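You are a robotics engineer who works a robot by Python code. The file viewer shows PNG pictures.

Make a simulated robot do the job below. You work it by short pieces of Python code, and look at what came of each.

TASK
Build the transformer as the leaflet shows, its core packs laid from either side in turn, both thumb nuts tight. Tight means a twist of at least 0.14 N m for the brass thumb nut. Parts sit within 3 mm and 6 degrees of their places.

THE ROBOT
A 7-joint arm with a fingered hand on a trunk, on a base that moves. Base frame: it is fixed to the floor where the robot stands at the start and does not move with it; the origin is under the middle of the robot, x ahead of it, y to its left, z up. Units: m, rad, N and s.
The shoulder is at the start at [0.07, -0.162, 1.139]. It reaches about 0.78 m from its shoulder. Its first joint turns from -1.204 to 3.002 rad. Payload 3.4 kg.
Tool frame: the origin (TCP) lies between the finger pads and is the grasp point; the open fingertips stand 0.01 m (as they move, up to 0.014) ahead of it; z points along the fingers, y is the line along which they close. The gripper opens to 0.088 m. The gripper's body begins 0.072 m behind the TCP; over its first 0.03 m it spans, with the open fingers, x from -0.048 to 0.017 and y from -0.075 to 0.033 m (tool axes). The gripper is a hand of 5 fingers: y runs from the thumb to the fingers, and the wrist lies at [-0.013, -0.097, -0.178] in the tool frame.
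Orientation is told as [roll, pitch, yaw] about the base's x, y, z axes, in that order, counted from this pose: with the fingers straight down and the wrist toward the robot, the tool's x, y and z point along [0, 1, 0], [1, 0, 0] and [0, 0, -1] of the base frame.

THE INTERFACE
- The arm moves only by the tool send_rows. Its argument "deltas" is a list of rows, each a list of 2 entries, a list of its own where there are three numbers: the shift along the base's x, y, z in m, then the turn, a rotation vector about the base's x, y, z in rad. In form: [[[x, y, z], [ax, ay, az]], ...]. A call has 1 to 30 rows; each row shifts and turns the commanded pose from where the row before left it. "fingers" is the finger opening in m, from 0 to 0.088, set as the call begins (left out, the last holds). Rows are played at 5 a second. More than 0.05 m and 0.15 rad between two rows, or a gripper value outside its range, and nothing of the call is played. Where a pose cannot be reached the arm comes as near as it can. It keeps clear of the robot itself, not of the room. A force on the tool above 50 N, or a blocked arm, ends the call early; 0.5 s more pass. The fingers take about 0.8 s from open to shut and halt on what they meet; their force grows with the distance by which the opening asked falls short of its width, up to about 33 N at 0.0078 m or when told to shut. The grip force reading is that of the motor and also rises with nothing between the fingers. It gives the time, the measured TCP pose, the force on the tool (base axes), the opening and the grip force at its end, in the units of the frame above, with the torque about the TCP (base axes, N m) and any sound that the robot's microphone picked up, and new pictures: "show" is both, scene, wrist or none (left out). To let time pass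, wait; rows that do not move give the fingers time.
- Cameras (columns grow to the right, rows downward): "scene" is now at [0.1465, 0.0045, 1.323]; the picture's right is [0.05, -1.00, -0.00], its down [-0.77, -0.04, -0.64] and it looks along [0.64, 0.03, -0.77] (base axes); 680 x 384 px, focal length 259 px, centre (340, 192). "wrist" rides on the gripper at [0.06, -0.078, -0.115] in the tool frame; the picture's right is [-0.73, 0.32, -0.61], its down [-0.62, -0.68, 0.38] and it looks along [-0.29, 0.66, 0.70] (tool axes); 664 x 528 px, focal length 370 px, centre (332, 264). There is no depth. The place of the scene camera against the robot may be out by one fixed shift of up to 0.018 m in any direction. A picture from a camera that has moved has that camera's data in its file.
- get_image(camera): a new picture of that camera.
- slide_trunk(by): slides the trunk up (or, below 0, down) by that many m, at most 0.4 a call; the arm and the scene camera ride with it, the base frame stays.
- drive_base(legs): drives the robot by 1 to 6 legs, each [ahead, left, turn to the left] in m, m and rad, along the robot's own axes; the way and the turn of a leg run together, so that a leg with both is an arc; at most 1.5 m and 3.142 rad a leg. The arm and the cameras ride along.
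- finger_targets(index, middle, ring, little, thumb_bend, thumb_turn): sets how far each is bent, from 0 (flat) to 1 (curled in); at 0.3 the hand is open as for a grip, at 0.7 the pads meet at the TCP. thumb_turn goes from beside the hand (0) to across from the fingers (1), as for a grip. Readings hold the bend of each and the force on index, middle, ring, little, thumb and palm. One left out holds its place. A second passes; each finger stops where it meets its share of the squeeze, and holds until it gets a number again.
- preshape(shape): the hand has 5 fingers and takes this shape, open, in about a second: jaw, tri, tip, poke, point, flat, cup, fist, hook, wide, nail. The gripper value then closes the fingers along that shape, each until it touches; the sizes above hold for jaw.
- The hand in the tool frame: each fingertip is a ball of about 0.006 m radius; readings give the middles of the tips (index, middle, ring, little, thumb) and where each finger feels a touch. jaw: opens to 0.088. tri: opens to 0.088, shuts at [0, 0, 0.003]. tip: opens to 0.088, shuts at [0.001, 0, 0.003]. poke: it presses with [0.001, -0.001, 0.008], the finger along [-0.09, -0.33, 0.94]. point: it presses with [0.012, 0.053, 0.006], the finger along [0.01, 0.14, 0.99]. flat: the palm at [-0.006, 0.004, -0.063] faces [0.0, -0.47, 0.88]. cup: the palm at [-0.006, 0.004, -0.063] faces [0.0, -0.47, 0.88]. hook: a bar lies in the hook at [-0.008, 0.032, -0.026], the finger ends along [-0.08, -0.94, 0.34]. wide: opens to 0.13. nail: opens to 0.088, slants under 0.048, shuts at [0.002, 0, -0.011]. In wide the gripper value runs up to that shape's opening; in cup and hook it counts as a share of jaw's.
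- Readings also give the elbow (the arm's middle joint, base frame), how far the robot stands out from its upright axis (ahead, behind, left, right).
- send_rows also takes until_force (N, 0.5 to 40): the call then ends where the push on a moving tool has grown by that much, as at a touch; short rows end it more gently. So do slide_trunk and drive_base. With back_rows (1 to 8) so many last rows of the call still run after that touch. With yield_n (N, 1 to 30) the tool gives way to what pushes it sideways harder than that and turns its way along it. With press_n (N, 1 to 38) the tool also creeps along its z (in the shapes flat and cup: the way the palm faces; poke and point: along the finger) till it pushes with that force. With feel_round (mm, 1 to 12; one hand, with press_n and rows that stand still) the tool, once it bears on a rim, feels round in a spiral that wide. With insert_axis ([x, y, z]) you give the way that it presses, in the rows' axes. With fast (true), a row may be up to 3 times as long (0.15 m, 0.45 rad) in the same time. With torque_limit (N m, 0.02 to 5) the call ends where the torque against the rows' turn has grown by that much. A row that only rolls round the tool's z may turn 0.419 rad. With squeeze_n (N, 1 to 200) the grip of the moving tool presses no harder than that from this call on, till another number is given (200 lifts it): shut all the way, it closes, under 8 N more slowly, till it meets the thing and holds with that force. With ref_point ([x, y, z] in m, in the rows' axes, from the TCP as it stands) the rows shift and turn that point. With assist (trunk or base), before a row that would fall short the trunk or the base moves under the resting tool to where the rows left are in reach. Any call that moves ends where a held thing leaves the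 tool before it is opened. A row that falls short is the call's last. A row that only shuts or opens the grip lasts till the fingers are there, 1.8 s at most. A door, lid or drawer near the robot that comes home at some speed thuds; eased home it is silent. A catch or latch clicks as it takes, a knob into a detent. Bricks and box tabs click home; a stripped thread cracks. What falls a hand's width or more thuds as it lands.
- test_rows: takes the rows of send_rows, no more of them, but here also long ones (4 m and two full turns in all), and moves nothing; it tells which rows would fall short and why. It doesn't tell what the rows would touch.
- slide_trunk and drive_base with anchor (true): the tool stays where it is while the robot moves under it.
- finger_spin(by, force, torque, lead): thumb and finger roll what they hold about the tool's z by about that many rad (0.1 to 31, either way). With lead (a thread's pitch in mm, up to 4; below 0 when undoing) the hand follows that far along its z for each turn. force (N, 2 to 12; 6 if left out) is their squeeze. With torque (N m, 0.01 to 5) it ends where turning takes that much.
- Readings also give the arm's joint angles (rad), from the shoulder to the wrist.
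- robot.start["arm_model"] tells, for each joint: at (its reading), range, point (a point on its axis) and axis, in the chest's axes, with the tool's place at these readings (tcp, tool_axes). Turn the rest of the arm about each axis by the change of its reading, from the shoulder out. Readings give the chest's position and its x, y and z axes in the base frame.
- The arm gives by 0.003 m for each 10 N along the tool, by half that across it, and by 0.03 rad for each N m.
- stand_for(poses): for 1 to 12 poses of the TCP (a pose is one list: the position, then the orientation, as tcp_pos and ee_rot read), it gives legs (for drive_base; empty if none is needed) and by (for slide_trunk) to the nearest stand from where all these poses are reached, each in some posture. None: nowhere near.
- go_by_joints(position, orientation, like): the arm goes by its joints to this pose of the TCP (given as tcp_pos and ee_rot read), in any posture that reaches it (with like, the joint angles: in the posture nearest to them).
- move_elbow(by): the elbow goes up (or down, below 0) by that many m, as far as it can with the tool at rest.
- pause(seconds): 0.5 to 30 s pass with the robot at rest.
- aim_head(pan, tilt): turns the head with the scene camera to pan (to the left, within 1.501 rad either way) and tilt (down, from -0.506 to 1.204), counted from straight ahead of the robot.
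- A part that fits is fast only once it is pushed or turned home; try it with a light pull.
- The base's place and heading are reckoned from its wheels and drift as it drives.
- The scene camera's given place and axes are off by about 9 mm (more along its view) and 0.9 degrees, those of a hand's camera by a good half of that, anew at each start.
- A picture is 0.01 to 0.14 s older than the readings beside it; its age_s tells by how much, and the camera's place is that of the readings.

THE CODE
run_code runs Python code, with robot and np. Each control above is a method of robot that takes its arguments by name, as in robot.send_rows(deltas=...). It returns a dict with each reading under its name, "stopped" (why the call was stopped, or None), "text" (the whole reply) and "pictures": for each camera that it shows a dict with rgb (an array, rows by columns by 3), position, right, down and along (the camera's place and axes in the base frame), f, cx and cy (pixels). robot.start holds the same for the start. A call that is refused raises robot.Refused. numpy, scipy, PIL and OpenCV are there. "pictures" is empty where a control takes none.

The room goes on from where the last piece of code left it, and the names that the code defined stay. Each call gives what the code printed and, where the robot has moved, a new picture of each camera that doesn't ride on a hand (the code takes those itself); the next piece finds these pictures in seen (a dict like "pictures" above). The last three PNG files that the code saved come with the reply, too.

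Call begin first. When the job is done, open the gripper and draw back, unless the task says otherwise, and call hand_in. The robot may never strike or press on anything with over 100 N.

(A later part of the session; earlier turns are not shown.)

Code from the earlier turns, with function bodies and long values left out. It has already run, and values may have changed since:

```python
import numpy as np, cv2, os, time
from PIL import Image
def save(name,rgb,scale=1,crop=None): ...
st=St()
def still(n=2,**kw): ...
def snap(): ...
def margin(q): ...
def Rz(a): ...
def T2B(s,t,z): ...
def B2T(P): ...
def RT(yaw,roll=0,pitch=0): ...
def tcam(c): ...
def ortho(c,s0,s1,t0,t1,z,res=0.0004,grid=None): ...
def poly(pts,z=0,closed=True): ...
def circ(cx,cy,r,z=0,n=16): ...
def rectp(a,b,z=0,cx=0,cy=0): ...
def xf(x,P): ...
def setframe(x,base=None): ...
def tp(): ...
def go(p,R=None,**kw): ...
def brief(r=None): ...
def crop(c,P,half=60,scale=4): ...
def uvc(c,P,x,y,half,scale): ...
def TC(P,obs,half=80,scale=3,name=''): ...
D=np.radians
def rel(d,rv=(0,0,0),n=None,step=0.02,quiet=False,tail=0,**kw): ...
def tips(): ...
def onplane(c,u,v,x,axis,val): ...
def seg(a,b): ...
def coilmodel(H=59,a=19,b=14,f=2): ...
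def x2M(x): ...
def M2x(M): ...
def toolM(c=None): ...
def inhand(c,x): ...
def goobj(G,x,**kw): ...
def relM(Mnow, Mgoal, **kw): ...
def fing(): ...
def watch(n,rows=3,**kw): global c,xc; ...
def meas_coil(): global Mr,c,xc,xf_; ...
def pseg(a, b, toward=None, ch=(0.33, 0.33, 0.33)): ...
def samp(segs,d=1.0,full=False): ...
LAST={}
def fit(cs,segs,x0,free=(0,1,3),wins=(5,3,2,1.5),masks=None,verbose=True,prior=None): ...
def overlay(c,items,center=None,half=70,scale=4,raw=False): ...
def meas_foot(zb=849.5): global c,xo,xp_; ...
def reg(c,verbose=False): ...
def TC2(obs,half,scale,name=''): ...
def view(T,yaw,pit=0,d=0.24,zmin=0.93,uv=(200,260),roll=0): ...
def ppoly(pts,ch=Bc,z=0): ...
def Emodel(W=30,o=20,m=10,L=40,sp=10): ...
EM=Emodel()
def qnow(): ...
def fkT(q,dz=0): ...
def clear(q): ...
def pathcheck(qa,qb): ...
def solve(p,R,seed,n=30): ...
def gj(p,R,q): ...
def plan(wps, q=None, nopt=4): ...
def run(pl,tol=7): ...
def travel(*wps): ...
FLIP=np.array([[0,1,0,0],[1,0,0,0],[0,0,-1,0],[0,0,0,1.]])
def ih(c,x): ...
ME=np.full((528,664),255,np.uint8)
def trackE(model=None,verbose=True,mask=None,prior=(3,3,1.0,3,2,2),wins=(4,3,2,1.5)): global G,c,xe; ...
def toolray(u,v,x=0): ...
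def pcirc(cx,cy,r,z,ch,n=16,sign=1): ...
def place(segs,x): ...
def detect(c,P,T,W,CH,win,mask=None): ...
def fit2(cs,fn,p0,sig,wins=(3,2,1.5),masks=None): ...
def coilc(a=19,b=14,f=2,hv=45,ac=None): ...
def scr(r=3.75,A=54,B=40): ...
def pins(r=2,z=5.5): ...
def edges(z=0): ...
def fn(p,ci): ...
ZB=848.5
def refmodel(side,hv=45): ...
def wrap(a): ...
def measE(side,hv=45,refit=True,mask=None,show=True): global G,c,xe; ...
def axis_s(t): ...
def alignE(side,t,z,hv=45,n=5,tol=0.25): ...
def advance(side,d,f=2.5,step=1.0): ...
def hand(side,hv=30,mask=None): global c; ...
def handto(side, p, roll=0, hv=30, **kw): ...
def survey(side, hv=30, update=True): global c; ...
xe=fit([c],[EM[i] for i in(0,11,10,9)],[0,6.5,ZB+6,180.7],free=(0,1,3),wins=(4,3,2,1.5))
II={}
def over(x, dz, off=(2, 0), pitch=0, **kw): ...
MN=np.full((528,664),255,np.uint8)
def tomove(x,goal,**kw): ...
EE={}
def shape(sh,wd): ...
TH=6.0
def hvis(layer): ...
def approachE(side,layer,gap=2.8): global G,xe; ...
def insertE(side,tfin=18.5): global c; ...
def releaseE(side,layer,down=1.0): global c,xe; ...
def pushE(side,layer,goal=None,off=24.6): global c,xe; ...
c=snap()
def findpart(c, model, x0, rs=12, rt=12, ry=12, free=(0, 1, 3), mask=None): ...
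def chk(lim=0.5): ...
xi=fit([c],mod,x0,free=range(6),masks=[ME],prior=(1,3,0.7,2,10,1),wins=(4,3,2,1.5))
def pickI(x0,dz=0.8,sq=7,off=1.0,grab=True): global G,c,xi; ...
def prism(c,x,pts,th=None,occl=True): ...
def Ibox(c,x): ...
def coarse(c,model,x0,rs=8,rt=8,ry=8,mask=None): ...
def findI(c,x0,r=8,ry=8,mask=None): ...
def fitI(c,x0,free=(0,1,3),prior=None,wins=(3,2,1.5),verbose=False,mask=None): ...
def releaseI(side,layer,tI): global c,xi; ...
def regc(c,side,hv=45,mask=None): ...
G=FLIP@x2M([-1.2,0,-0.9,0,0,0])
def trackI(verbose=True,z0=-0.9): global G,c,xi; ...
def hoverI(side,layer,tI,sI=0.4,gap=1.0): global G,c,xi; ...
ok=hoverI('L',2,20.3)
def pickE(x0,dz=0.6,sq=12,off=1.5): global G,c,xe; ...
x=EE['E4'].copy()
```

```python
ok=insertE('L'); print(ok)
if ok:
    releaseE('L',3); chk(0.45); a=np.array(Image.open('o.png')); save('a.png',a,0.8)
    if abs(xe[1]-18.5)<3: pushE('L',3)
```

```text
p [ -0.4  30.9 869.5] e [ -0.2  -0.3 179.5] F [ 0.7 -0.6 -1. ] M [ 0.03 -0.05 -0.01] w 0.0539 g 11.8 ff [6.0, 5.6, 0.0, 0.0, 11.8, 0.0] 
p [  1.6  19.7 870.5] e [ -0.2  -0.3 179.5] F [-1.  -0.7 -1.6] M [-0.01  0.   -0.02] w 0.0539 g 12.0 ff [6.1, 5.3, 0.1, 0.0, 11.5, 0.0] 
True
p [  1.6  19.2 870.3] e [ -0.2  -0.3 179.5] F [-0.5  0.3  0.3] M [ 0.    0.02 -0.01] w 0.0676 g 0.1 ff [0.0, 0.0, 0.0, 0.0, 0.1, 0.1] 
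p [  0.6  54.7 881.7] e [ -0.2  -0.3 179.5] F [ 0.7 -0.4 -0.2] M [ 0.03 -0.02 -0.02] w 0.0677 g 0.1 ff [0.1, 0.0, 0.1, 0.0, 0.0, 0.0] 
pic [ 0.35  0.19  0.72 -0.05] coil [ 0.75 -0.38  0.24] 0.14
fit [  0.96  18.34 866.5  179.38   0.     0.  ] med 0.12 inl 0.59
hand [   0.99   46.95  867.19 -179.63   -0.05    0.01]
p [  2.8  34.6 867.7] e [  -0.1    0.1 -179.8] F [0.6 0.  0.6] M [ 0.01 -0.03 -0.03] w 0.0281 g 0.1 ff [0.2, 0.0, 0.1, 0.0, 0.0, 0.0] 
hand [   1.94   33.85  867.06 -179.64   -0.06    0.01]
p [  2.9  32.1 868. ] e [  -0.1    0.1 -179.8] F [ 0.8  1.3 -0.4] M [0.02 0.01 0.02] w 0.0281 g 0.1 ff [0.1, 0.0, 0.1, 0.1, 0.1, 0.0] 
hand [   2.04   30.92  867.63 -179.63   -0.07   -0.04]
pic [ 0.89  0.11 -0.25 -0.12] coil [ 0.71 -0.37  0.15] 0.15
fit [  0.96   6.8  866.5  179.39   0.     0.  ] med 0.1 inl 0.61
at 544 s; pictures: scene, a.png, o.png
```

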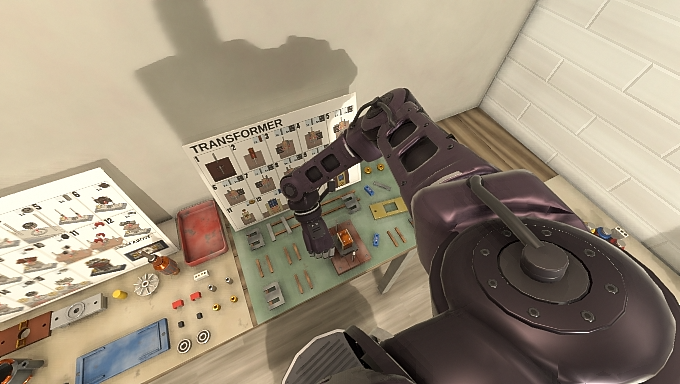

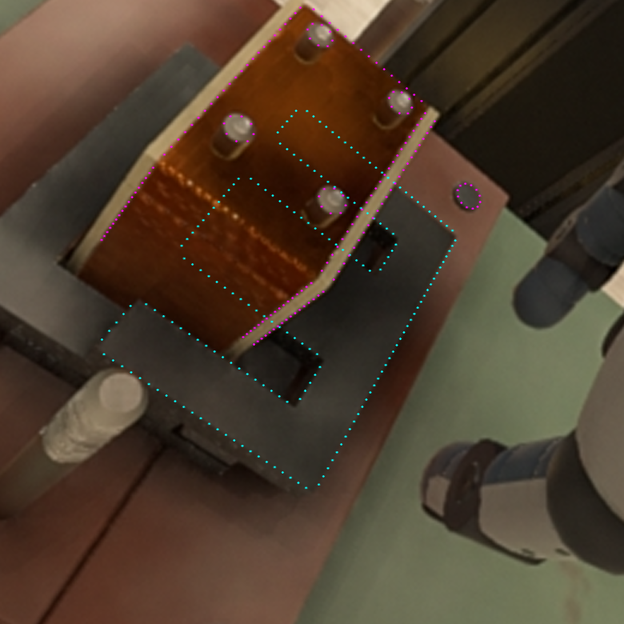

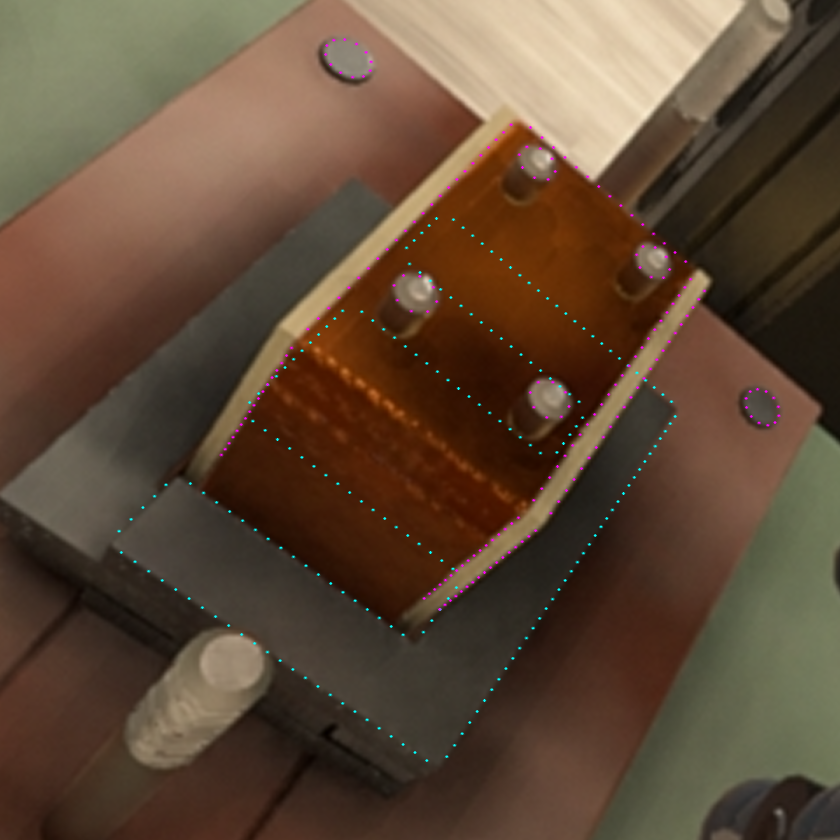

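```python
rel([0,15,35],quiet=True); shape('tip',0.066)
x=II['I2'].copy()
travel(([10,90,940],np.pi),([60,115,935],1.3),([x[0]-10,x[1],900],D(x[3])),([x[0],x[1],863],D(x[3])))
pickI(x,off=0)
```

```text
p [136.1 124.8 861.7] e [-0.1 -0.1  5. ] F [-0.3  0.7  0.5] M [-0.05  0.02  0.  ] w 0.0664 g 0.0 ff [0.1, 0.1, 0.0, 0.0, 0.0, 0.1] 
[ 0.815  0.693 -1.665  1.515  0.15  -0.915  1.665]
score 14.2 fit [136.18 125.23 837.26   5.13   0.     0.  ] med 0.09 inl 0.82
p [135.6 126.3 838.1] e [-0.1 -0.1  5.1] F [0.8 0.3 0.3] M [-0.04  0.03  0.03] w 0.0664 g 0.0 ff [0.0, 0.0, 0.1, 0.0, 0.0, 0.0] 
[ 0.34 -0.7  -0.68 -0.    0.04  0.05] 0.95
[ 0.16  1.23 -0.82 -0.13 -0.29 -0.35] 0.95
[-0.24 -0.75 -0.25  0.01 -0.09 -0.04] 0.91
p [137.1 126.6 837.2] e [0.1 0.1 5.1] F [ 0.3 -0.7  0.7] M [-0.01  0.04  0.02] w 0.0569 g 6.8 ff [6.6, 0.1, 0.1, 0.0, 6.5, 0.0] 
tips [[0.3, 31.3, 3.9], [-8.4, -2.3, -49.4], [-0.1, -35.4, 2.7]] touch [[0.3, 28.1, 4.3], None, None, None, [0.2, -31.6, 3.0]] bend [0.46, 1.0, 1.0, 1.0, 0.43, 1.0]
563.8 abs [134.1 123.8 843.4   5.5  -0.4   0. ] in hand [-3.29 -0.85 -0.9   0.42 -0.44  0.  ] 0.95
564.7 abs [133.4 123.4 859.9   5.4  -0.2   0. ] in hand [-3.36 -0.83 -0.9   0.37 -0.33 -0.  ] 0.88
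at 565 s; pictures: scene, o.png
```

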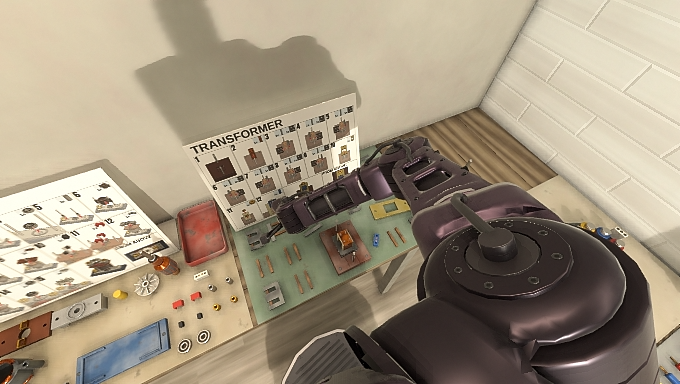

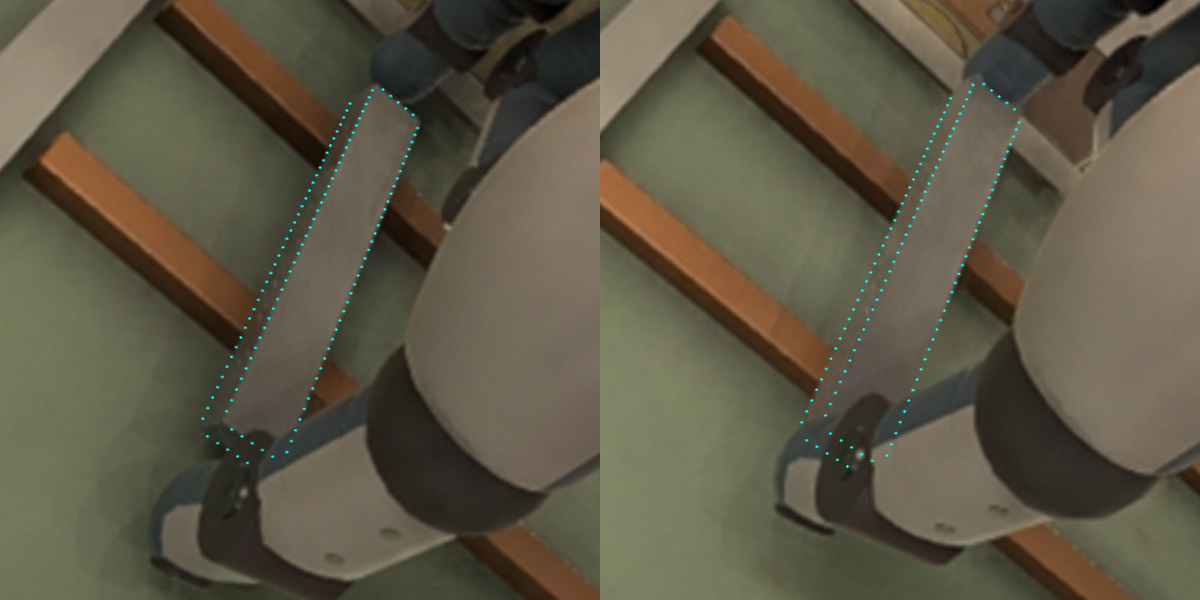

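```python
def hoverI(side,layer,tI,sI=0.4,gap=1.0):
    global c,xi,G
    sg=1 if side=='L' else -1; hv=hvis(layer); z=ZB+TH*layer+gap; yw=(180 if side=='L' else 0)+0.0
    still(); trackI(z0=Z0); chk(0.6); a=overlay(c,[(Ibox(c,xi),xi)],half=100,scale=3); w0=st.r['grip_width']
    regc(c,side,hv); xi=M2x(c['TM']@G)
    dy=(FLIP@G)[0,3]; sgoal=sI+(-sg)*np.clip(dy*0.9,-1.8,1.8)
    r=tomove(xi,[sgoal,tI+sg*0.8,z+3,yw],tail=2,until_force=2.5,step=0.003)
    ok=False
    for k in range(5):
        c=snap(); regc(c,side,hv); xi=M2x(c['TM']@G); print(xi.round(2),np.round(c['q'],2),st.r['grip_width'])
        if abs(xi[0]-sgoal)<0.6 and abs(xi[1]-tI)<0.45 and abs(xi[2]-z)<0.6 and abs(wrap(xi[3]-yw))<0.8: ok=True; break
        if abs(xi[0]-sgoal)>2.5 or abs(xi[1]-tI)>3: break
        if k<4:
            g=np.array([sgoal,tI,z,xi[3]+wrap(yw-xi[3])]); g=xi[:4]+(g-xi[:4])*(1 if k==0 else 0.7)
            r=tomove(xi,g,tail=2,until_force=2,step=0.002,quiet=True)
            if r['stopped']: print(r['stopped'])
    save('a.png',np.hstack([a,overlay(c,[(Ibox(c,xi),xi)],half=100,scale=3)]),0.7)
    return ok
Z0=-0.3
rel([-10,0,25],quiet=True)
travel(([90,90,945],D(10)),([5,-40,945],0),([2,-42,890],0))
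ok=hoverI('R',3,-20.6); print(ok)
if ok: releaseI('R',3,-20.6)
```

```text
p [  1.3 -40.7 889.4] e [-0.1  0.2 -0.1] F [-0.4 -0.  -0.3] M [-0.03 -0.02  0.01] w 0.0559 g 7.0 ff [6.7, 0.1, 0.1, 0.0, 6.8, 0.0] 
[-0.206  1.134 -0.759  1.997 -0.152 -0.862  1.569]
571.4 abs [ -2.4 -42.8 889.5   0.1  -1.3   0.1] in hand [-3.81 -1.21 -0.3   0.28 -1.31  0.  ] 1.01
p [  4.3 -21.1 871.5] e [-0.1  0.2 -0.2] F [ 0.5 -0.4 -0.7] M [-0.01  0.    0.01] w 0.0559 g 6.5 ff [6.8, 0.0, 0.1, 0.1, 6.8, 0.1] 
[ -1.08 -21.66 870.97   0.15  -1.3    0.11] [0.16 0.78] 0.0559
[ -1.67 -21.03 868.25   0.12  -1.35   0.09] [0.22 0.73] 0.0559
[ -1.77 -20.73 867.02   0.1   -1.37   0.16] [0.21 0.74] 0.0559
True
p [  2.7 -20.1 868.5] e [-0.1  0.2 -0.2] F [ 0.5 -0.2 -0.1] M [ 0.01 -0.01  0.  ] w 0.0678 g 0.1 ff [0.0, 0.0, 0.0, 0.1, 0.0, 0.1] 
pic [ 0.13  0.36 -0.28  0.04] coil [ 0.58 -0.57  0.04] 0.17
fit [ -0.16 -20.9  866.5   -0.26   0.     0.  ] med 0.06 inl 1.0
at 580 s; pictures: scene, a.png, o.png
```

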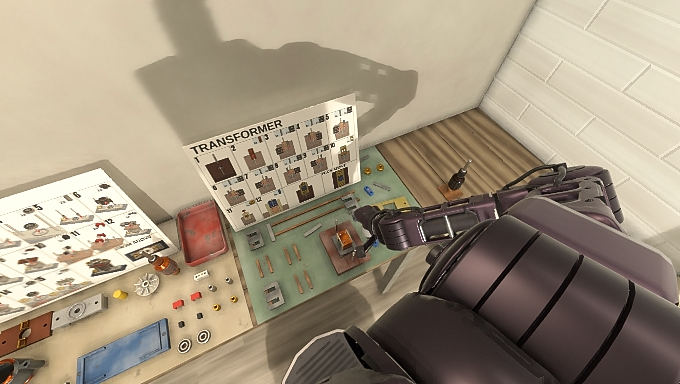

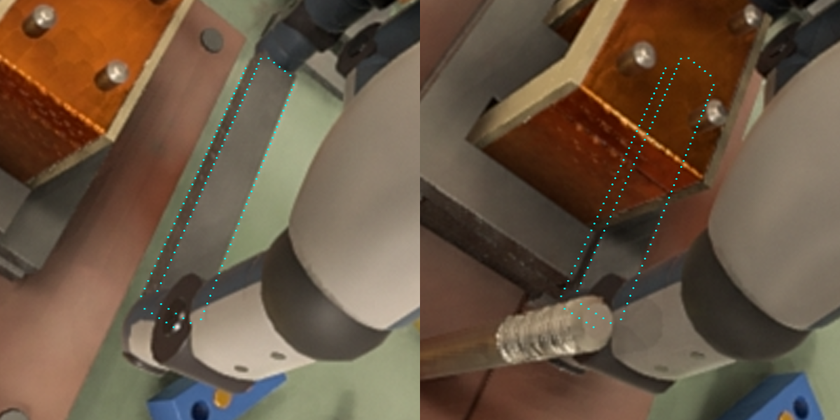

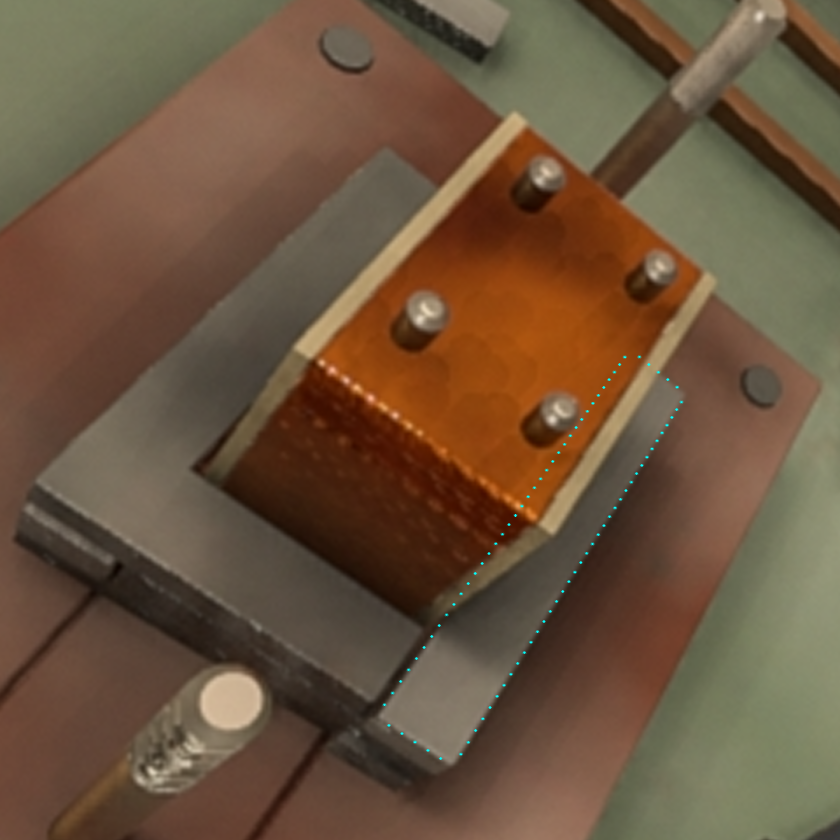

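```python
rel([0,-10,25],quiet=True); shape('tri',0.072)
x=EE['E7']; travel(([x[0],x[1],910],0),([x[0]+1.5,x[1],865],D(x[3])))
pickE(x); save('a.png',np.array(Image.open('o.png')),0.7)
travel(([-20,-160,895],0),([2,-54,890],0))
print(approachE('R',4))
```

```text
posture off [-0.363  1.581 -1.009  1.721 -0.99  -0.52   2.763] [-0.0219  1.5707 -1.3484  1.7073 -0.9936 -0.5149  2.763 ] None
p [ -36.  -232.2  863.4] e [ 0.1 -0.1  0.1] F [ 0.5  0.4 -0.1] M [-0.03  0.02  0.  ] w 0.0723 g 0.1 ff [0.0, 0.0, 0.0, 0.0, 0.1, 0.0] 
[-0.386  1.398 -0.899  1.541 -1.049 -0.426  2.714]
score 9.1 fit [ -36.34 -231.39  836.66    0.06    0.      0.  ] med 0.13 inl 0.72
p [ -35.5 -232.6  837.5] e [-0.3  0.1  0.2] F [-0.8 -0.5  0. ] M [-0.01  0.    0.03] w 0.0723 g 0.1 ff [0.0, 0.0, 0.0, 0.1, 0.1, 0.1] 
[-0.79  0.37 -0.47  0.03  0.28 -0.1 ] 0.81
p [ -35.5 -230.9  836.8] e [-0.3  0.1  0.2] F [0.4 0.6 0.5] M [-0.01  0.02 -0.01] w 0.0548 g 11.8 ff [5.7, 5.5, 0.1, 0.0, 11.3, 0.0] 
tips [[6.7, 33.4, 3.8], [-7.2, 33.5, 3.6], [0.2, -35.0, 3.6]] touch [[6.8, 28.7, 3.9], [-6.8, 28.5, 2.6], None, None, [-0.2, -30.8, 3.3]] bend [0.45, 0.46, 1.0, 1.0, 0.45, 0.99]
594.8 abs [ -36.5 -231.7  845.8   -0.    -0.4    0.3] in hand [-1.    0.4  -0.47 -0.22 -0.13  0.18] 0.75
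595.7 abs [ -37.1 -230.2  862.6   -0.2   -0.7    0.4] in hand [-1.03  0.37 -0.52 -0.26 -0.38  0.27] 0.62
p [  1.5 -53.9 890.2] e [ 0.   0.1 -0.2] F [ 0.3  0.2 -0.9] M [0.   0.01 0.02] w 0.0543 g 12.1 ff [6.2, 5.2, 0.0, 0.1, 11.5, 0.1] 
[-0.209  1.176 -0.771  1.991 -0.161 -0.833  1.611]
598.5 abs [  0.7 -53.6 889.8  -0.1   1.2  -0. ] in hand [-0.91  0.37 -0.62  0.03  1.14  0.07] 0.64
pic [-0.23 -0.4   0.15  0.03] coil [ 0.47 -0.68  0.04] 0.17
p [  1.9 -42.6 877.4] e [-1.   0.   0.3] F [-0.3 -0.4 -0.2] M [-0.   -0.02 -0.01] w 0.0544 g 11.5 ff [5.8, 5.4, 0.0, 0.0, 11.3, 0.1] 
reg [0.25 0.16 1.06 0.03] [0.2  0.99] pred [  0.55 -42.25 875.72   0.32   0.17   0.06] E [  0.7  -42.26 875.62   0.06  -0.08   0.19] 0.68
  tip err 0.19 yaw err 0.01
reg [ 0.67  0.12 -0.25  0.03] [0.18 1.01] pred [  0.37 -39.46 875.53   0.34   0.22   0.07] E [  0.5  -39.31 875.52   0.29  -0.13   0.3 ] 0.62
  tip err -0.10 yaw err 0.25
True
at 601 s; pictures: scene, a.png, o.png
```

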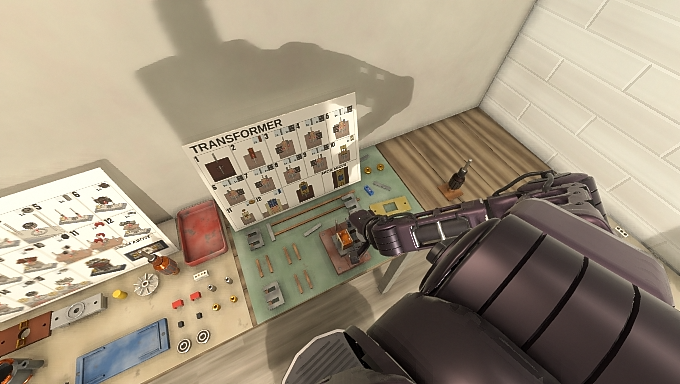

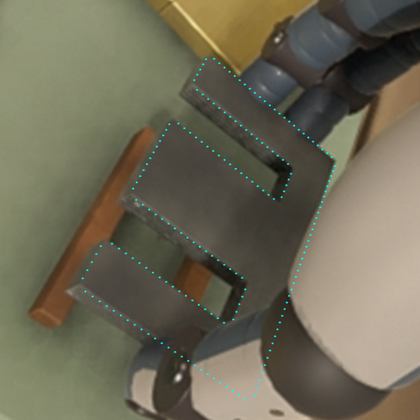

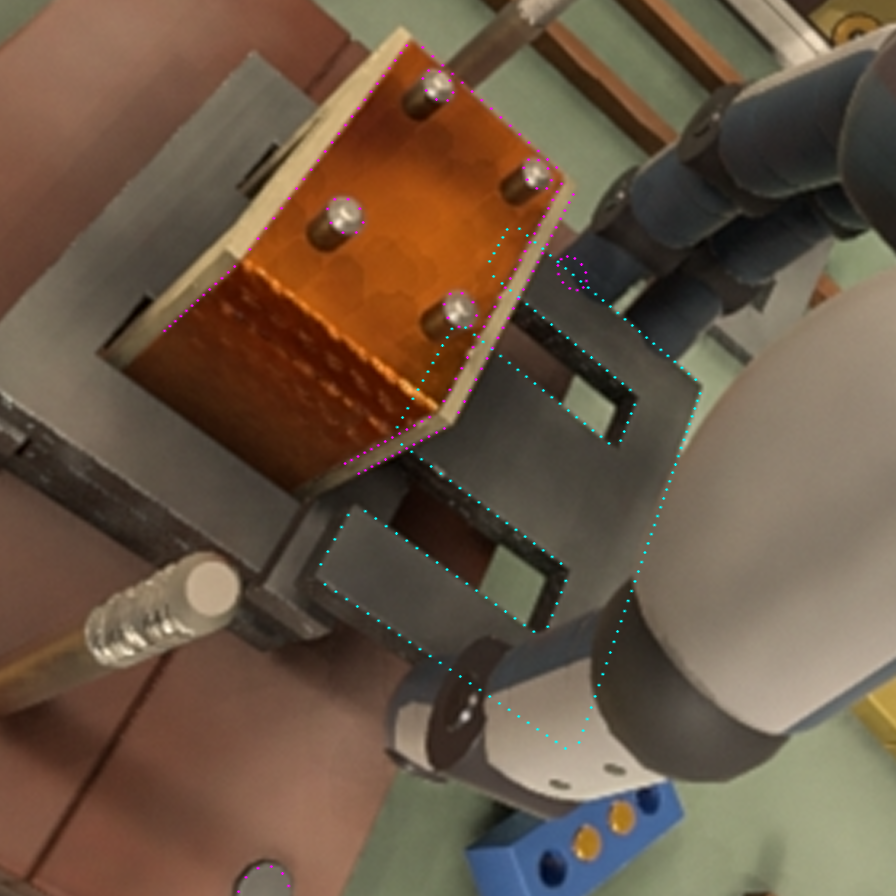

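```python
def finishE(side,layer,**kw):
    ok=insertE(side); print(ok)
    if ok:
        releaseE(side,layer,**kw); chk(0.4); save('a.png',np.array(Image.open('o.png')),0.6)
        if abs(abs(xe[1])-18.7)<3: pushE(side,layer)
finishE('R',4)
```

```text
p [  2.3 -30.7 874.9] e [-0.9  0.   0.3] F [ 0.6  0.2 -0.6] M [ 0.02 -0.    0.02] w 0.0544 g 11.9 ff [5.8, 5.4, 0.0, 0.1, 11.1, 0.0] 
p [  2.6 -20.5 877.2] e [-0.9  0.   0.3] F [ 0.1 -0.7 -0.5] M [ 0.01 -0.    0.03] w 0.0537 g 11.3 ff [6.1, 5.8, 0.0, 0.0, 11.8, 0.1] 
True
p [  1.9 -20.1 875.5] e [-0.9  0.   0.3] F [-0.1  0.4 -0.3] M [0.02 0.03 0.02] w 0.0669 g 0.1 ff [0.0, 0.0, 0.0, 0.0, 0.1, 0.1] 
p [  3.2 -55.4 886.8] e [-0.9  0.   0.3] F [ 0.1 -0.4 -0.5] M [ 0.02 -0.03 -0.02] w 0.0669 g 0.0 ff [0.1, 0.1, 0.1, 0.0, 0.0, 0.0] 
pic [ 0.83  0.75  0.46 -0.01] coil [ 0.51 -0.64  0.11] 0.18
fit [  0.47 -19.42 872.5   -0.2    0.     0.  ] med 0.11 inl 0.78
hand [  0.23 -48.22 873.16  -0.22  -0.13   0.25]
p [  0.9 -33.8 873.2] e [-0.1  0.3 -0.2] F [ 0.3 -0.1  0.5] M [-0.   -0.02  0.03] w 0.0248 g 0.0 ff [0.2, 0.0, 0.0, 0.0, 0.2, 0.0] 
hand [ -0.1  -34.42 873.37  -0.22  -0.17   0.23]
p [  0.3 -30.9 873.8] e [-0.1  0.3 -0.2] F [ 1.3 -0.7  1.2] M [-0.01 -0.03 -0.02] w 0.0247 g 0.0 ff [0.2, 0.0, 0.0, 0.0, 0.2, 0.0] 
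hand [  0.26 -31.15 873.08  -0.23  -0.14   0.27]
pic [0.06 0.18 0.27 0.02] coil [ 0.56 -0.61  0.06] 0.17
fit [  0.77  -6.92 872.5   -1.02   0.     0.  ] med 0.13 inl 0.77
at 622 s; pictures: scene, a.png, o.png
```

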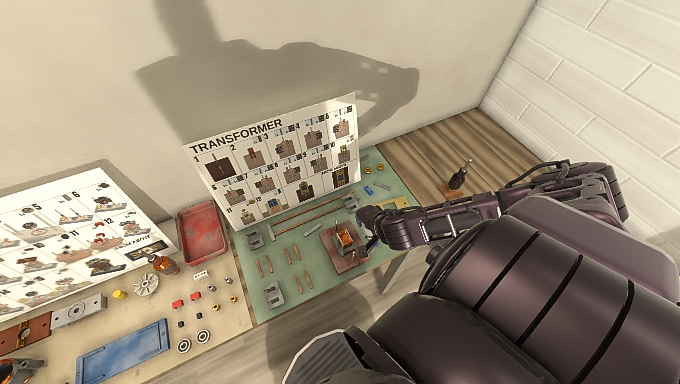

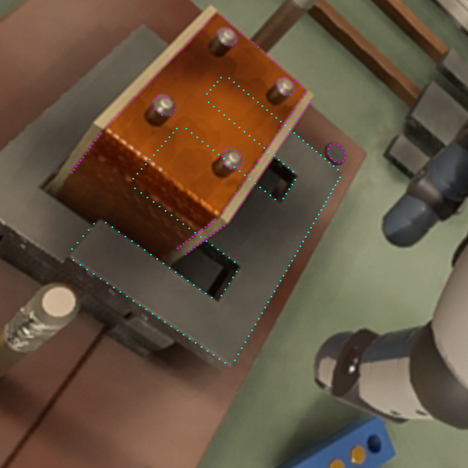

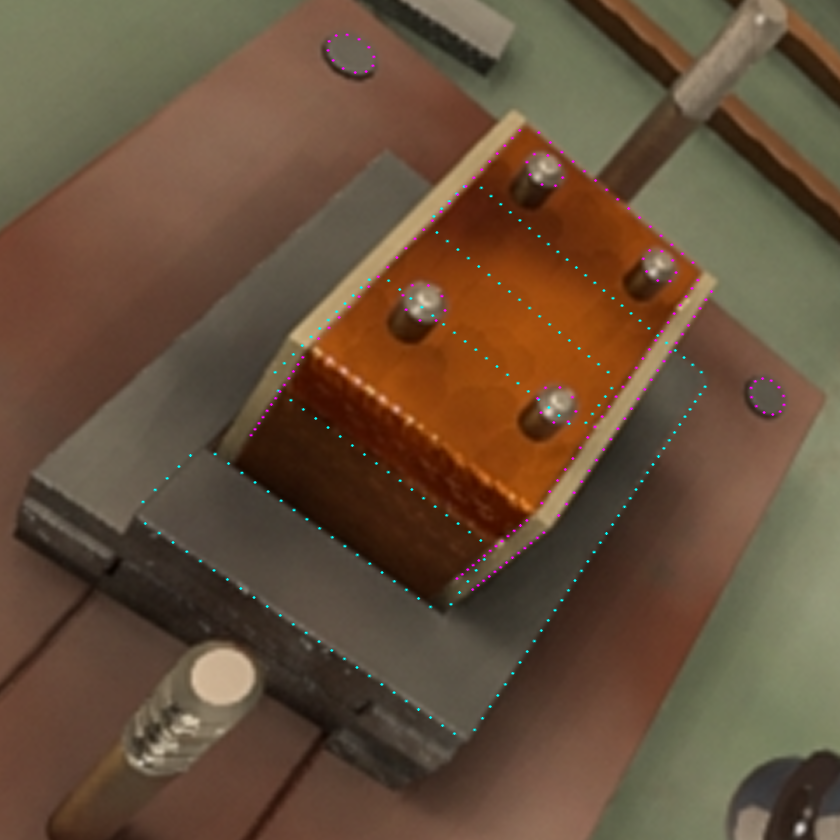

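```python
rel([0,-5,30],quiet=True); shape('tip',0.024)
x=II['I3'].copy(); x[3]+=180
travel(([10,-55,950],D(15)),([70,30,950],D(80)),([x[0],x[1],930],D(x[3])),([x[0],x[1],862],D(x[3])))
still(); c=snap(); xi=findI(c,x)
save('o.png',overlay(c,[(Ibox(c,xi),xi)],half=120,scale=3))
```

```text
p [ 89.6  58.6 860.6] e [  0.   -0.2 102.1] F [0.4 0.7 0.2] M [ 0.02 -0.02  0.01] w 0.0221 g 0.0 ff [0.0, 0.0, 0.0, 0.0, 0.1, 0.0] 
[ 0.744  0.829 -1.415  1.14   2.068 -0.829 -1.712]
score 14.4 fit [ 90.35  59.32 830.05 101.92   0.     0.  ] med 0.14 inl 0.83
at 633 s; pictures: scene, o.png
```

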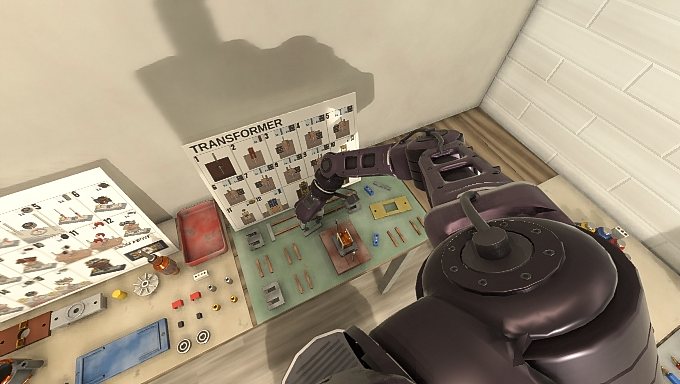

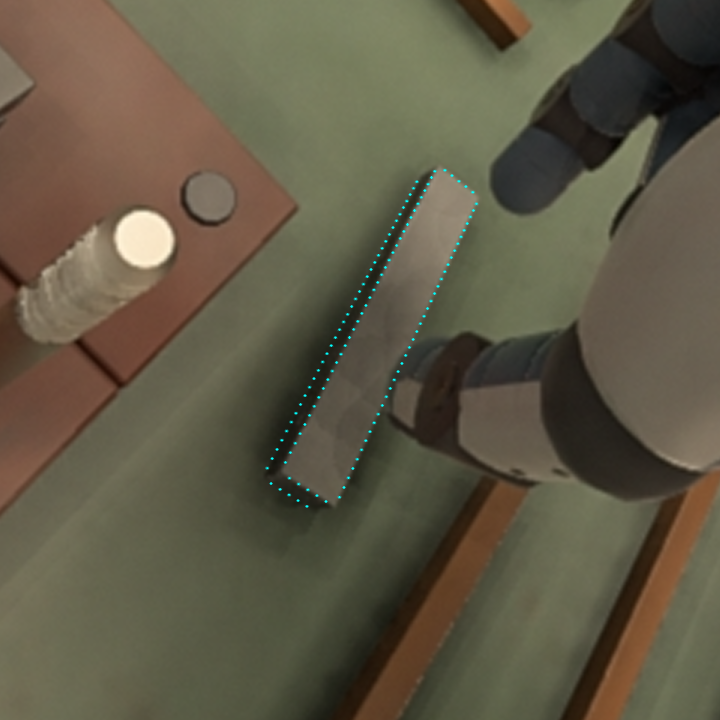

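```python
over(xi,13,off=(0,0),tail=1,step=0.006,until_force=3)
rel([0,0,-7],n=7,until_force=2.5)
rel([3,37,0],rv=(0,0,-8),n=15,press_n=2.5)
rel([0,0,22],tail=2)
c=snap(); xi=findI(c,[92,90,830.1,96],r=14,ry=12)
save('o.png',overlay(c,[(Ibox(c,xi),xi)],half=120,scale=3))
```

```text
p [ 90.3  60.3 842.4] e [  0.3   0.2 102. ] F [ 0.4 -0.1 -0.2] M [0.   0.01 0.02] w 0.0221 g 0.1 ff [0.0, 0.1, 0.1, 0.0, 0.0, 0.1] 
p [ 90.5  59.4 838.8] e [  0.3   0.2 101.8] F [-0.4  0.3 -0.2] M [-0.01 -0.02 -0.02] w 0.0275 g 0.0 ff [0.0, 0.1, 0.0, 0.0, 0.1, 0.0] stopped in row 5: the force on the tool changed by as much as was asked; the commanded pose now lies on the row's line, as far along as the tool got
p [ 93.8  96.3 839.6] e [ 0.1  0.4 93.7] F [ 0.4 -1.2  2.9] M [-0.07  0.05  0.  ] w 0.025 g 0.0 ff [0.0, 0.1, 0.0, 0.0, 2.4, 0.0] 
p [ 92.   96.5 860.5] e [ 0.3  0.3 93.8] F [-0.1  0.5  0.1] M [ 0.01 -0.01  0.  ] w 0.025 g 0.0 ff [0.0, 0.0, 0.0, 0.1, 0.0, 0.0] 
score 11.8 fit [ 86.88  77.02 830.1  102.13   0.     0.  ] med 0.19 inl 0.68
at 640 s; pictures: scene, o.png
```

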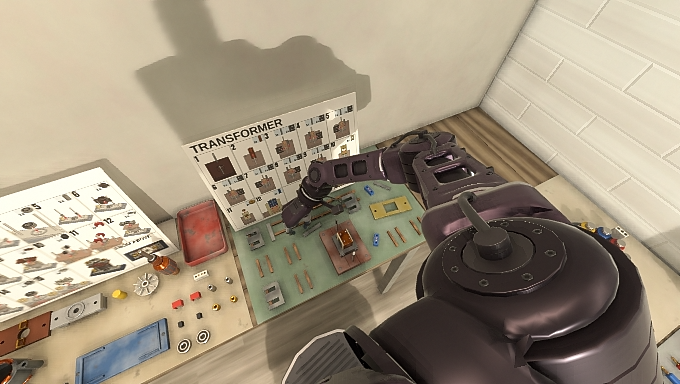

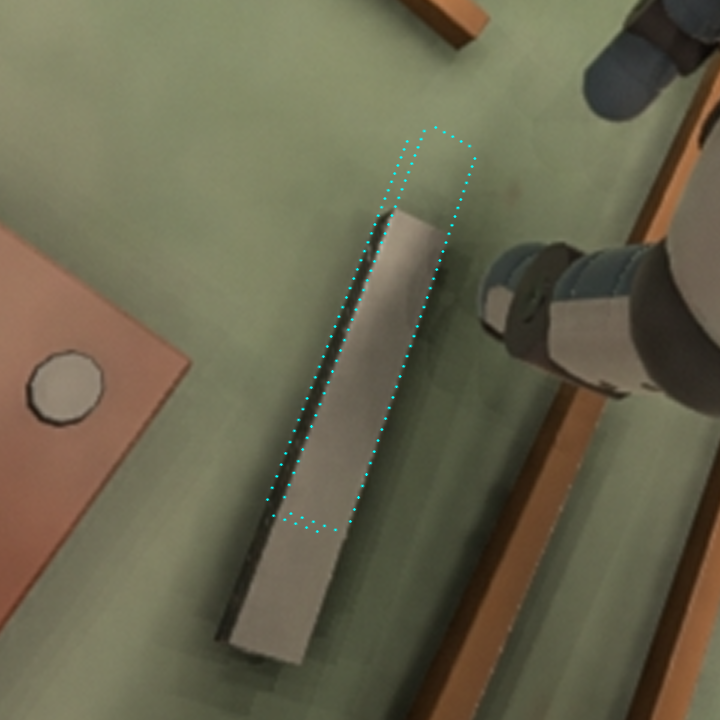

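```python
xi=findI(c,[90.3,59.3,830.1,102],r=5,ry=4)
still(3,fingers=0.07)
def toolpt(p,R): 
    return R@np.array(p,float)
# thumb ball (tool 0,-41.5,3) to 38 mm behind the pack's centre, 8 deg pitch lifts the index
Mg=x2M([xi[0],xi[1],0,xi[3]])@x2M([-39,0,850,0,0,-8])@FLIP@x2M([0,41.5,-3,0])
relM(toolM(c),Mg,tail=1,until_force=3,step=0.008); print(tips()[[0,4]])
rel([0,0,-24],n=12,until_force=2); rel([0,0,0.7],quiet=True); print(tips()[[0,4]])
c=snap(); xi=fitI(c,xi,verbose=True); print(ih(c,xi))
u=np.array([np.cos(D(xi[3])),np.sin(D(xi[3])),0])
rel(u*36,n=18,until_force=2.5)
rel(-u*3+[0,0,25],tail=2)
c=snap(); xi=findI(c,[83,92,830.1,102],r=9,ry=12)
save('o.png',overlay(c,[(Ibox(c,xi),xi)],half=120,scale=3))
```

```text
score 16.0 fit [ 90.16  61.75 830.1  102.11   0.     0.  ] med 0.16 inl 0.99
p [ 90.6  62.7 859.4] e [ -0.1  -7.9 102. ] F [ 0.5 -0.6 -0.8] M [ 0.01 -0.    0.01] w 0.0701 g 0.0 ff [0.0, 0.1, 0.0, 0.0, 0.0, 0.1] 
[[ 81.8952 102.0064 861.7598]
 [ 99.6544  22.8249 852.1076]]
p [ 89.9  63.2 838.9] e [  0.1  -7.7 102. ] F [-0.5  0.5  1. ] M [-0.03 -0.03  0.04] w 0.0701 g 0.0 ff [0.0, 0.2, 0.0, 0.0, 0.0, 0.0] stopped in row 12: the force on the tool changed by as much as was asked; the commanded pose now lies on the row's line, as far along as the tool got
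[[ 80.99   102.7477 841.3199]
 [ 98.7527  23.5572 831.7479]]
fit [ 90.16  60.28 830.1  102.23   0.     0.  ] med 0.1 inl 0.66
[-4.41  0.73 -8.36  0.25  0.07  7.87]
p [ 83.2  98.2 839.5] e [ -0.1  -7.7 101.9] F [ 0.6 -0.2  0.3] M [0.03 0.02 0.01] w 0.0701 g 0.1 ff [0.1, 0.1, 0.0, 0.0, 0.0, 0.0] 
p [ 84.6  96.8 863.3] e [ -0.2  -7.7 101.9] F [-0.1 -1.   0.4] M [ 0.03 -0.   -0.03] w 0.0701 g 0.0 ff [0.0, 0.0, 0.1, 0.0, 0.0, 0.0] 
score 14.0 fit [ 83.68  94.04 830.1  103.97   0.     0.  ] med 0.15 inl 0.81
at 651 s; pictures: scene, o.png
```

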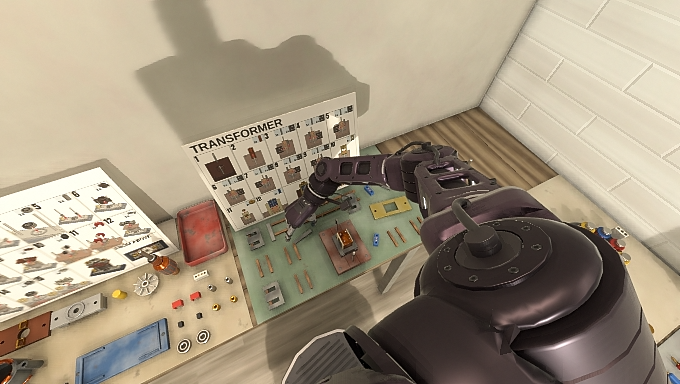

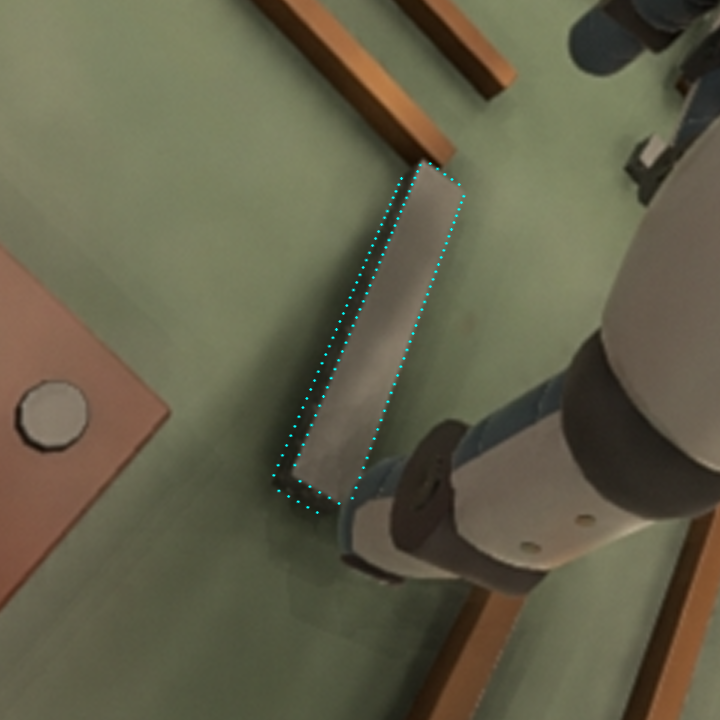

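```python
def nailpick(x0,sgn=-1,shift=0):
    # x0: pack pose; hand yaw = pack yaw + sgn*90
    global c,xi,G
    still(); c=snap(); xi=findI(c,x0,r=6,ry=5,mask=MN); a=overlay(c,[(Ibox(c,xi),xi)],half=100,scale=3); save('o.png',a); chk(0.4)
    goal=x2M([xi[0],xi[1],831,xi[3]+sgn*90])@x2M([0,-1.8+shift,0,0])@FLIP
    r=relM(toolM(c),goal,until_force=3,step=0.004,tail=1)
    if r['stopped']: raise RuntimeError('touched')
    rel([0,0,-15],n=15,until_force=3); print(tips()[[0,4]].round(1))
    if tp()[2]>823: raise RuntimeError('stopped high')
    still(5,fingers=0.0,squeeze_n=5,press_n=3); brief(); z=tp()[2]
    rel([0,0,8],n=2,tail=1,quiet=True); rel([0,0,12],n=2,tail=2); fing()
    c=snap(); G=FLIP@x2M([-2,1-shift,10.8,-90,0,0])
    xi=fitI(c,M2x(toolM(c)@G),range(6),(3,3,0.7,3,6,3),wins=(7,5,3,2,1.5),mask=MN,verbose=True); G=inhand(c,xi); print(ih(c,xi))
    save('o.png',np.hstack([a,overlay(c,[(Ibox(c,xi),xi)],half=100,scale=3)]))
    if not 0.003<st.r['grip_width']<0.012: raise RuntimeError('no grip')
def putI(s,t,yaw,wps=()):
    # yaw: of the hand (deg); the pack lies across it
    global c,xi
    g=M2x(FLIP@G); M=x2M([s,t,0,yaw])@x2M([-g[0],-g[1],0,0]); yh=yaw-(g[3]+90)
    travel(*wps,([M[0,3],M[1,3],875],D(yh)),([M[0,3],M[1,3],840],D(yh)))
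    r=rel([0,0,-18],n=18,until_force=2)
    c=snap(); save('a.png',overlay(c,[],center=(280,320),half=110,scale=2.5,raw=True))
    if not r['stopped'] or tp()[2]>831: raise RuntimeError('unexpected height')
    still(4,fingers=0.018); rel([0,0,10],n=3,quiet=True); rel([0,0,35],quiet=True)
x=xi.copy()
rel([0,0,30],quiet=True); shape('nail',0.017); still(3)
travel(([x[0],x[1],900],D(60)),([x[0],x[1],895],D(x[3]-90)),([x[0],x[1]-1.5,850],D(x[3]-90)))
nailpick(x)
```

```text
p [ 83.3  92.8 850.1] e [ 0.2  0.2 13.8] F [ 0.1  0.1 -0.9] M [ 0.02  0.01 -0.01] w 0.0173 g 0.1 ff [0.0, 0.0, 0.0, 0.0, 0.0, 0.1] 
[ 0.41   0.813 -1.229  1.66   0.028 -0.82   1.323]
score 12.5 fit [ 82.53  93.47 830.1  103.99   0.     0.  ] med 0.15 inl 0.61
p [ 82.3  92.8 830.4] e [-0.1 -0.2 13.8] F [-0.3  0.   0. ] M [-0.03 -0.01 -0.01] w 0.0173 g 0.1 ff [0.0, 0.1, 0.0, 0.0, 0.0, 0.1] 
p [ 81.9  92.5 818.9] e [-0.  -0.2 14.5] F [0.2 0.7 0.6] M [-0.02  0.   -0.01] w 0.0179 g 0.0 ff [0.9, 0.0, 0.1, 0.1, 0.6, 0.0] stopped in row 15: the force on the tool changed by as much as was asked; the commanded pose now lies on the row's line, as far along as the tool got
[[ 96.   98.2 830.4]
 [ 66.7  91.  829.8]]
p [ 82.5  91.8 819.3] e [ 0.  -0.3 14.5] F [ 0.4 -1.3  3.8] M [ 0.03 -0.03 -0.01] w 0.0066 g 4.8 ff [6.5, 0.0, 0.1, 0.2, 4.4, 0.1] 
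p [ 82.6  92.8 838. ] e [-0.  -0.2 14.5] F [0.3 1.1 0. ] M [ 0.01 -0.   -0.01] w 0.0052 g 5.2 ff [4.0, 0.0, 0.0, 0.0, 3.8, 0.1] 
tips [[3.3, 7.4, -10.2], [-7.0, -2.4, -47.7], [2.2, -10.9, -12.2]] touch [[2.5, 2.9, -9.6], None, None, None, [2.1, -7.5, -9.2]] bend [0.74, 1.0, 1.0, 1.0, 0.5, 1.0]
fit [ 79.35  93.63 848.95 -75.95   0.7   -6.26] med 0.08 inl 0.6
[ -2.78   1.83  10.63 -90.34   0.48  -6.24]
at 672 s; pictures: scene, o.png
```

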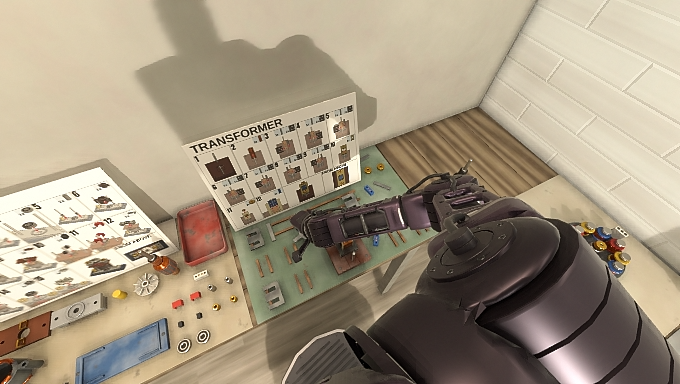

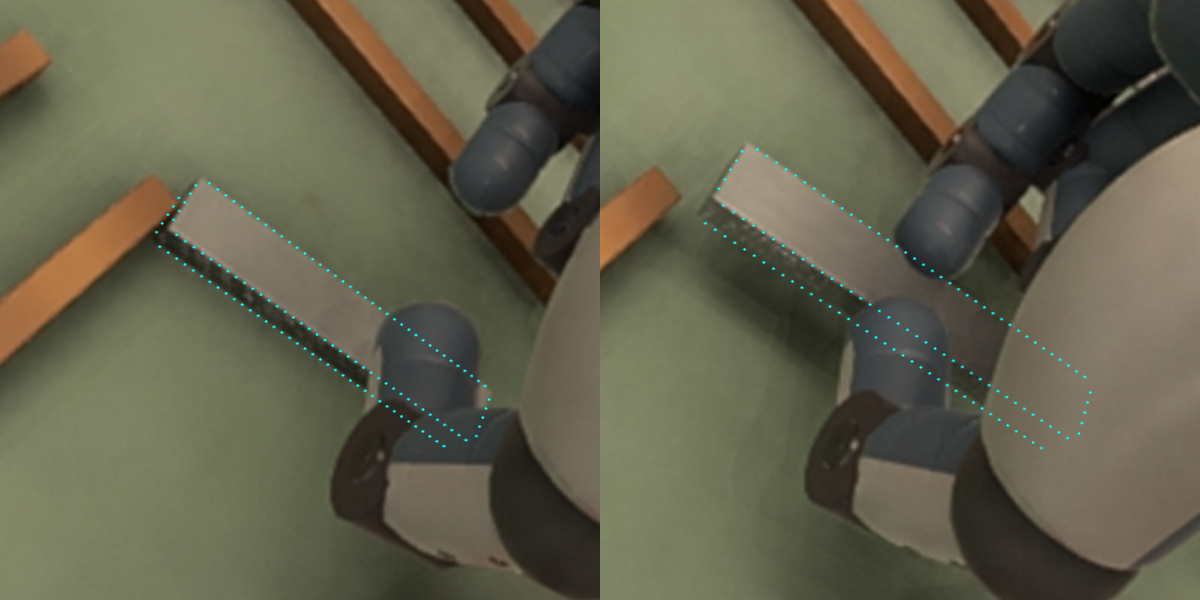

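```python
putI(49,139,0)
def regraspI(s,t,yaw=90):
    shape('tip',0.07)
    travel(([s,t,885],D(yaw)),([s,t+1,860],D(yaw)))
    pickI([s,t,837.3,yaw])
regraspI(49,139)
```

```text
p [ 51.1 136.6 839.9] e [ 0.1 -0.1  0.3] F [ 0.1 -0.7 -0.5] M [-0.   -0.01  0.  ] w 0.0046 g 5.2 ff [3.5, 0.0, 0.0, 0.0, 3.9, 0.0] 
[-0.106  0.234 -0.386  1.676 -0.271 -0.991  0.792]
p [ 51.9 137.2 829.7] e [-0.1 -0.2  0.3] F [ 0.1  0.8 -0.2] M [ 0.01  0.02 -0.02] w 0.0038 g 5.4 ff [3.9, 0.0, 0.0, 0.0, 4.4, 0.0] stopped in row 13: the force on the tool changed by as much as was asked; the commanded pose now lies on the row's line, as far along as the tool got
p [ 49.  139.8 858.5] e [ 0.   0.1 89.9] F [-1.3 -0.7  0.5] M [-0.02  0.03  0.  ] w 0.0698 g 0.1 ff [0.0, 0.0, 0.0, 0.0, 0.0, 0.0] 
[ 0.7    0.805 -1.471  1.45   1.641 -0.515 -1.033]
score 14.0 fit [ 48.8  139.55 837.3   94.85   0.     0.  ] med 0.11 inl 0.85
p [ 49.8 140.4 838.7] e [-0.2 -0.1 92. ] F [-0.6  0.1 -0.8] M [-0.   -0.01  0.01] w 0.0698 g 0.0 ff [0.0, 0.1, 0.1, 0.0, 0.0, 0.0] 
[-1.32 -0.26 -0.98  2.81  0.14  0.11] 1.01
[-1.39 -0.18  0.12  0.41  0.14 -0.04] 0.99
[-0.79  0.59 -0.93 -0.05 -0.16 -0.46] 0.97
p [ 49.2 139.4 838.3] e [ 0.2  0.5 95. ] F [-0.7  0.1  0.7] M [-0.01  0.01  0.  ] w 0.057 g 7.0 ff [6.2, 0.1, 0.0, 0.0, 6.2, 0.0] 
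tips [[0.8, 33.3, 4.4], [-7.2, -2.0, -48.4], [-0.1, -35.2, 3.1]] touch [[0.9, 29.7, 4.0], None, None, None, [0.1, -30.2, 3.3]] bend [0.45, 1.0, 1.0, 1.0, 0.44, 1.0]
702.7 abs [ 47.6 137.8 845.   94.9  -0.4   0.4] in hand [-2.09  0.77 -0.91 -0.02 -0.59 -0.  ] 0.98
703.6 abs [ 49.4 137.6 860.2  94.9   0.    0.4] in hand [-2.12  0.76 -0.9  -0.06 -0.18 -0.  ] 1.05
at 704 s; pictures: scene, a.png, o.png
```

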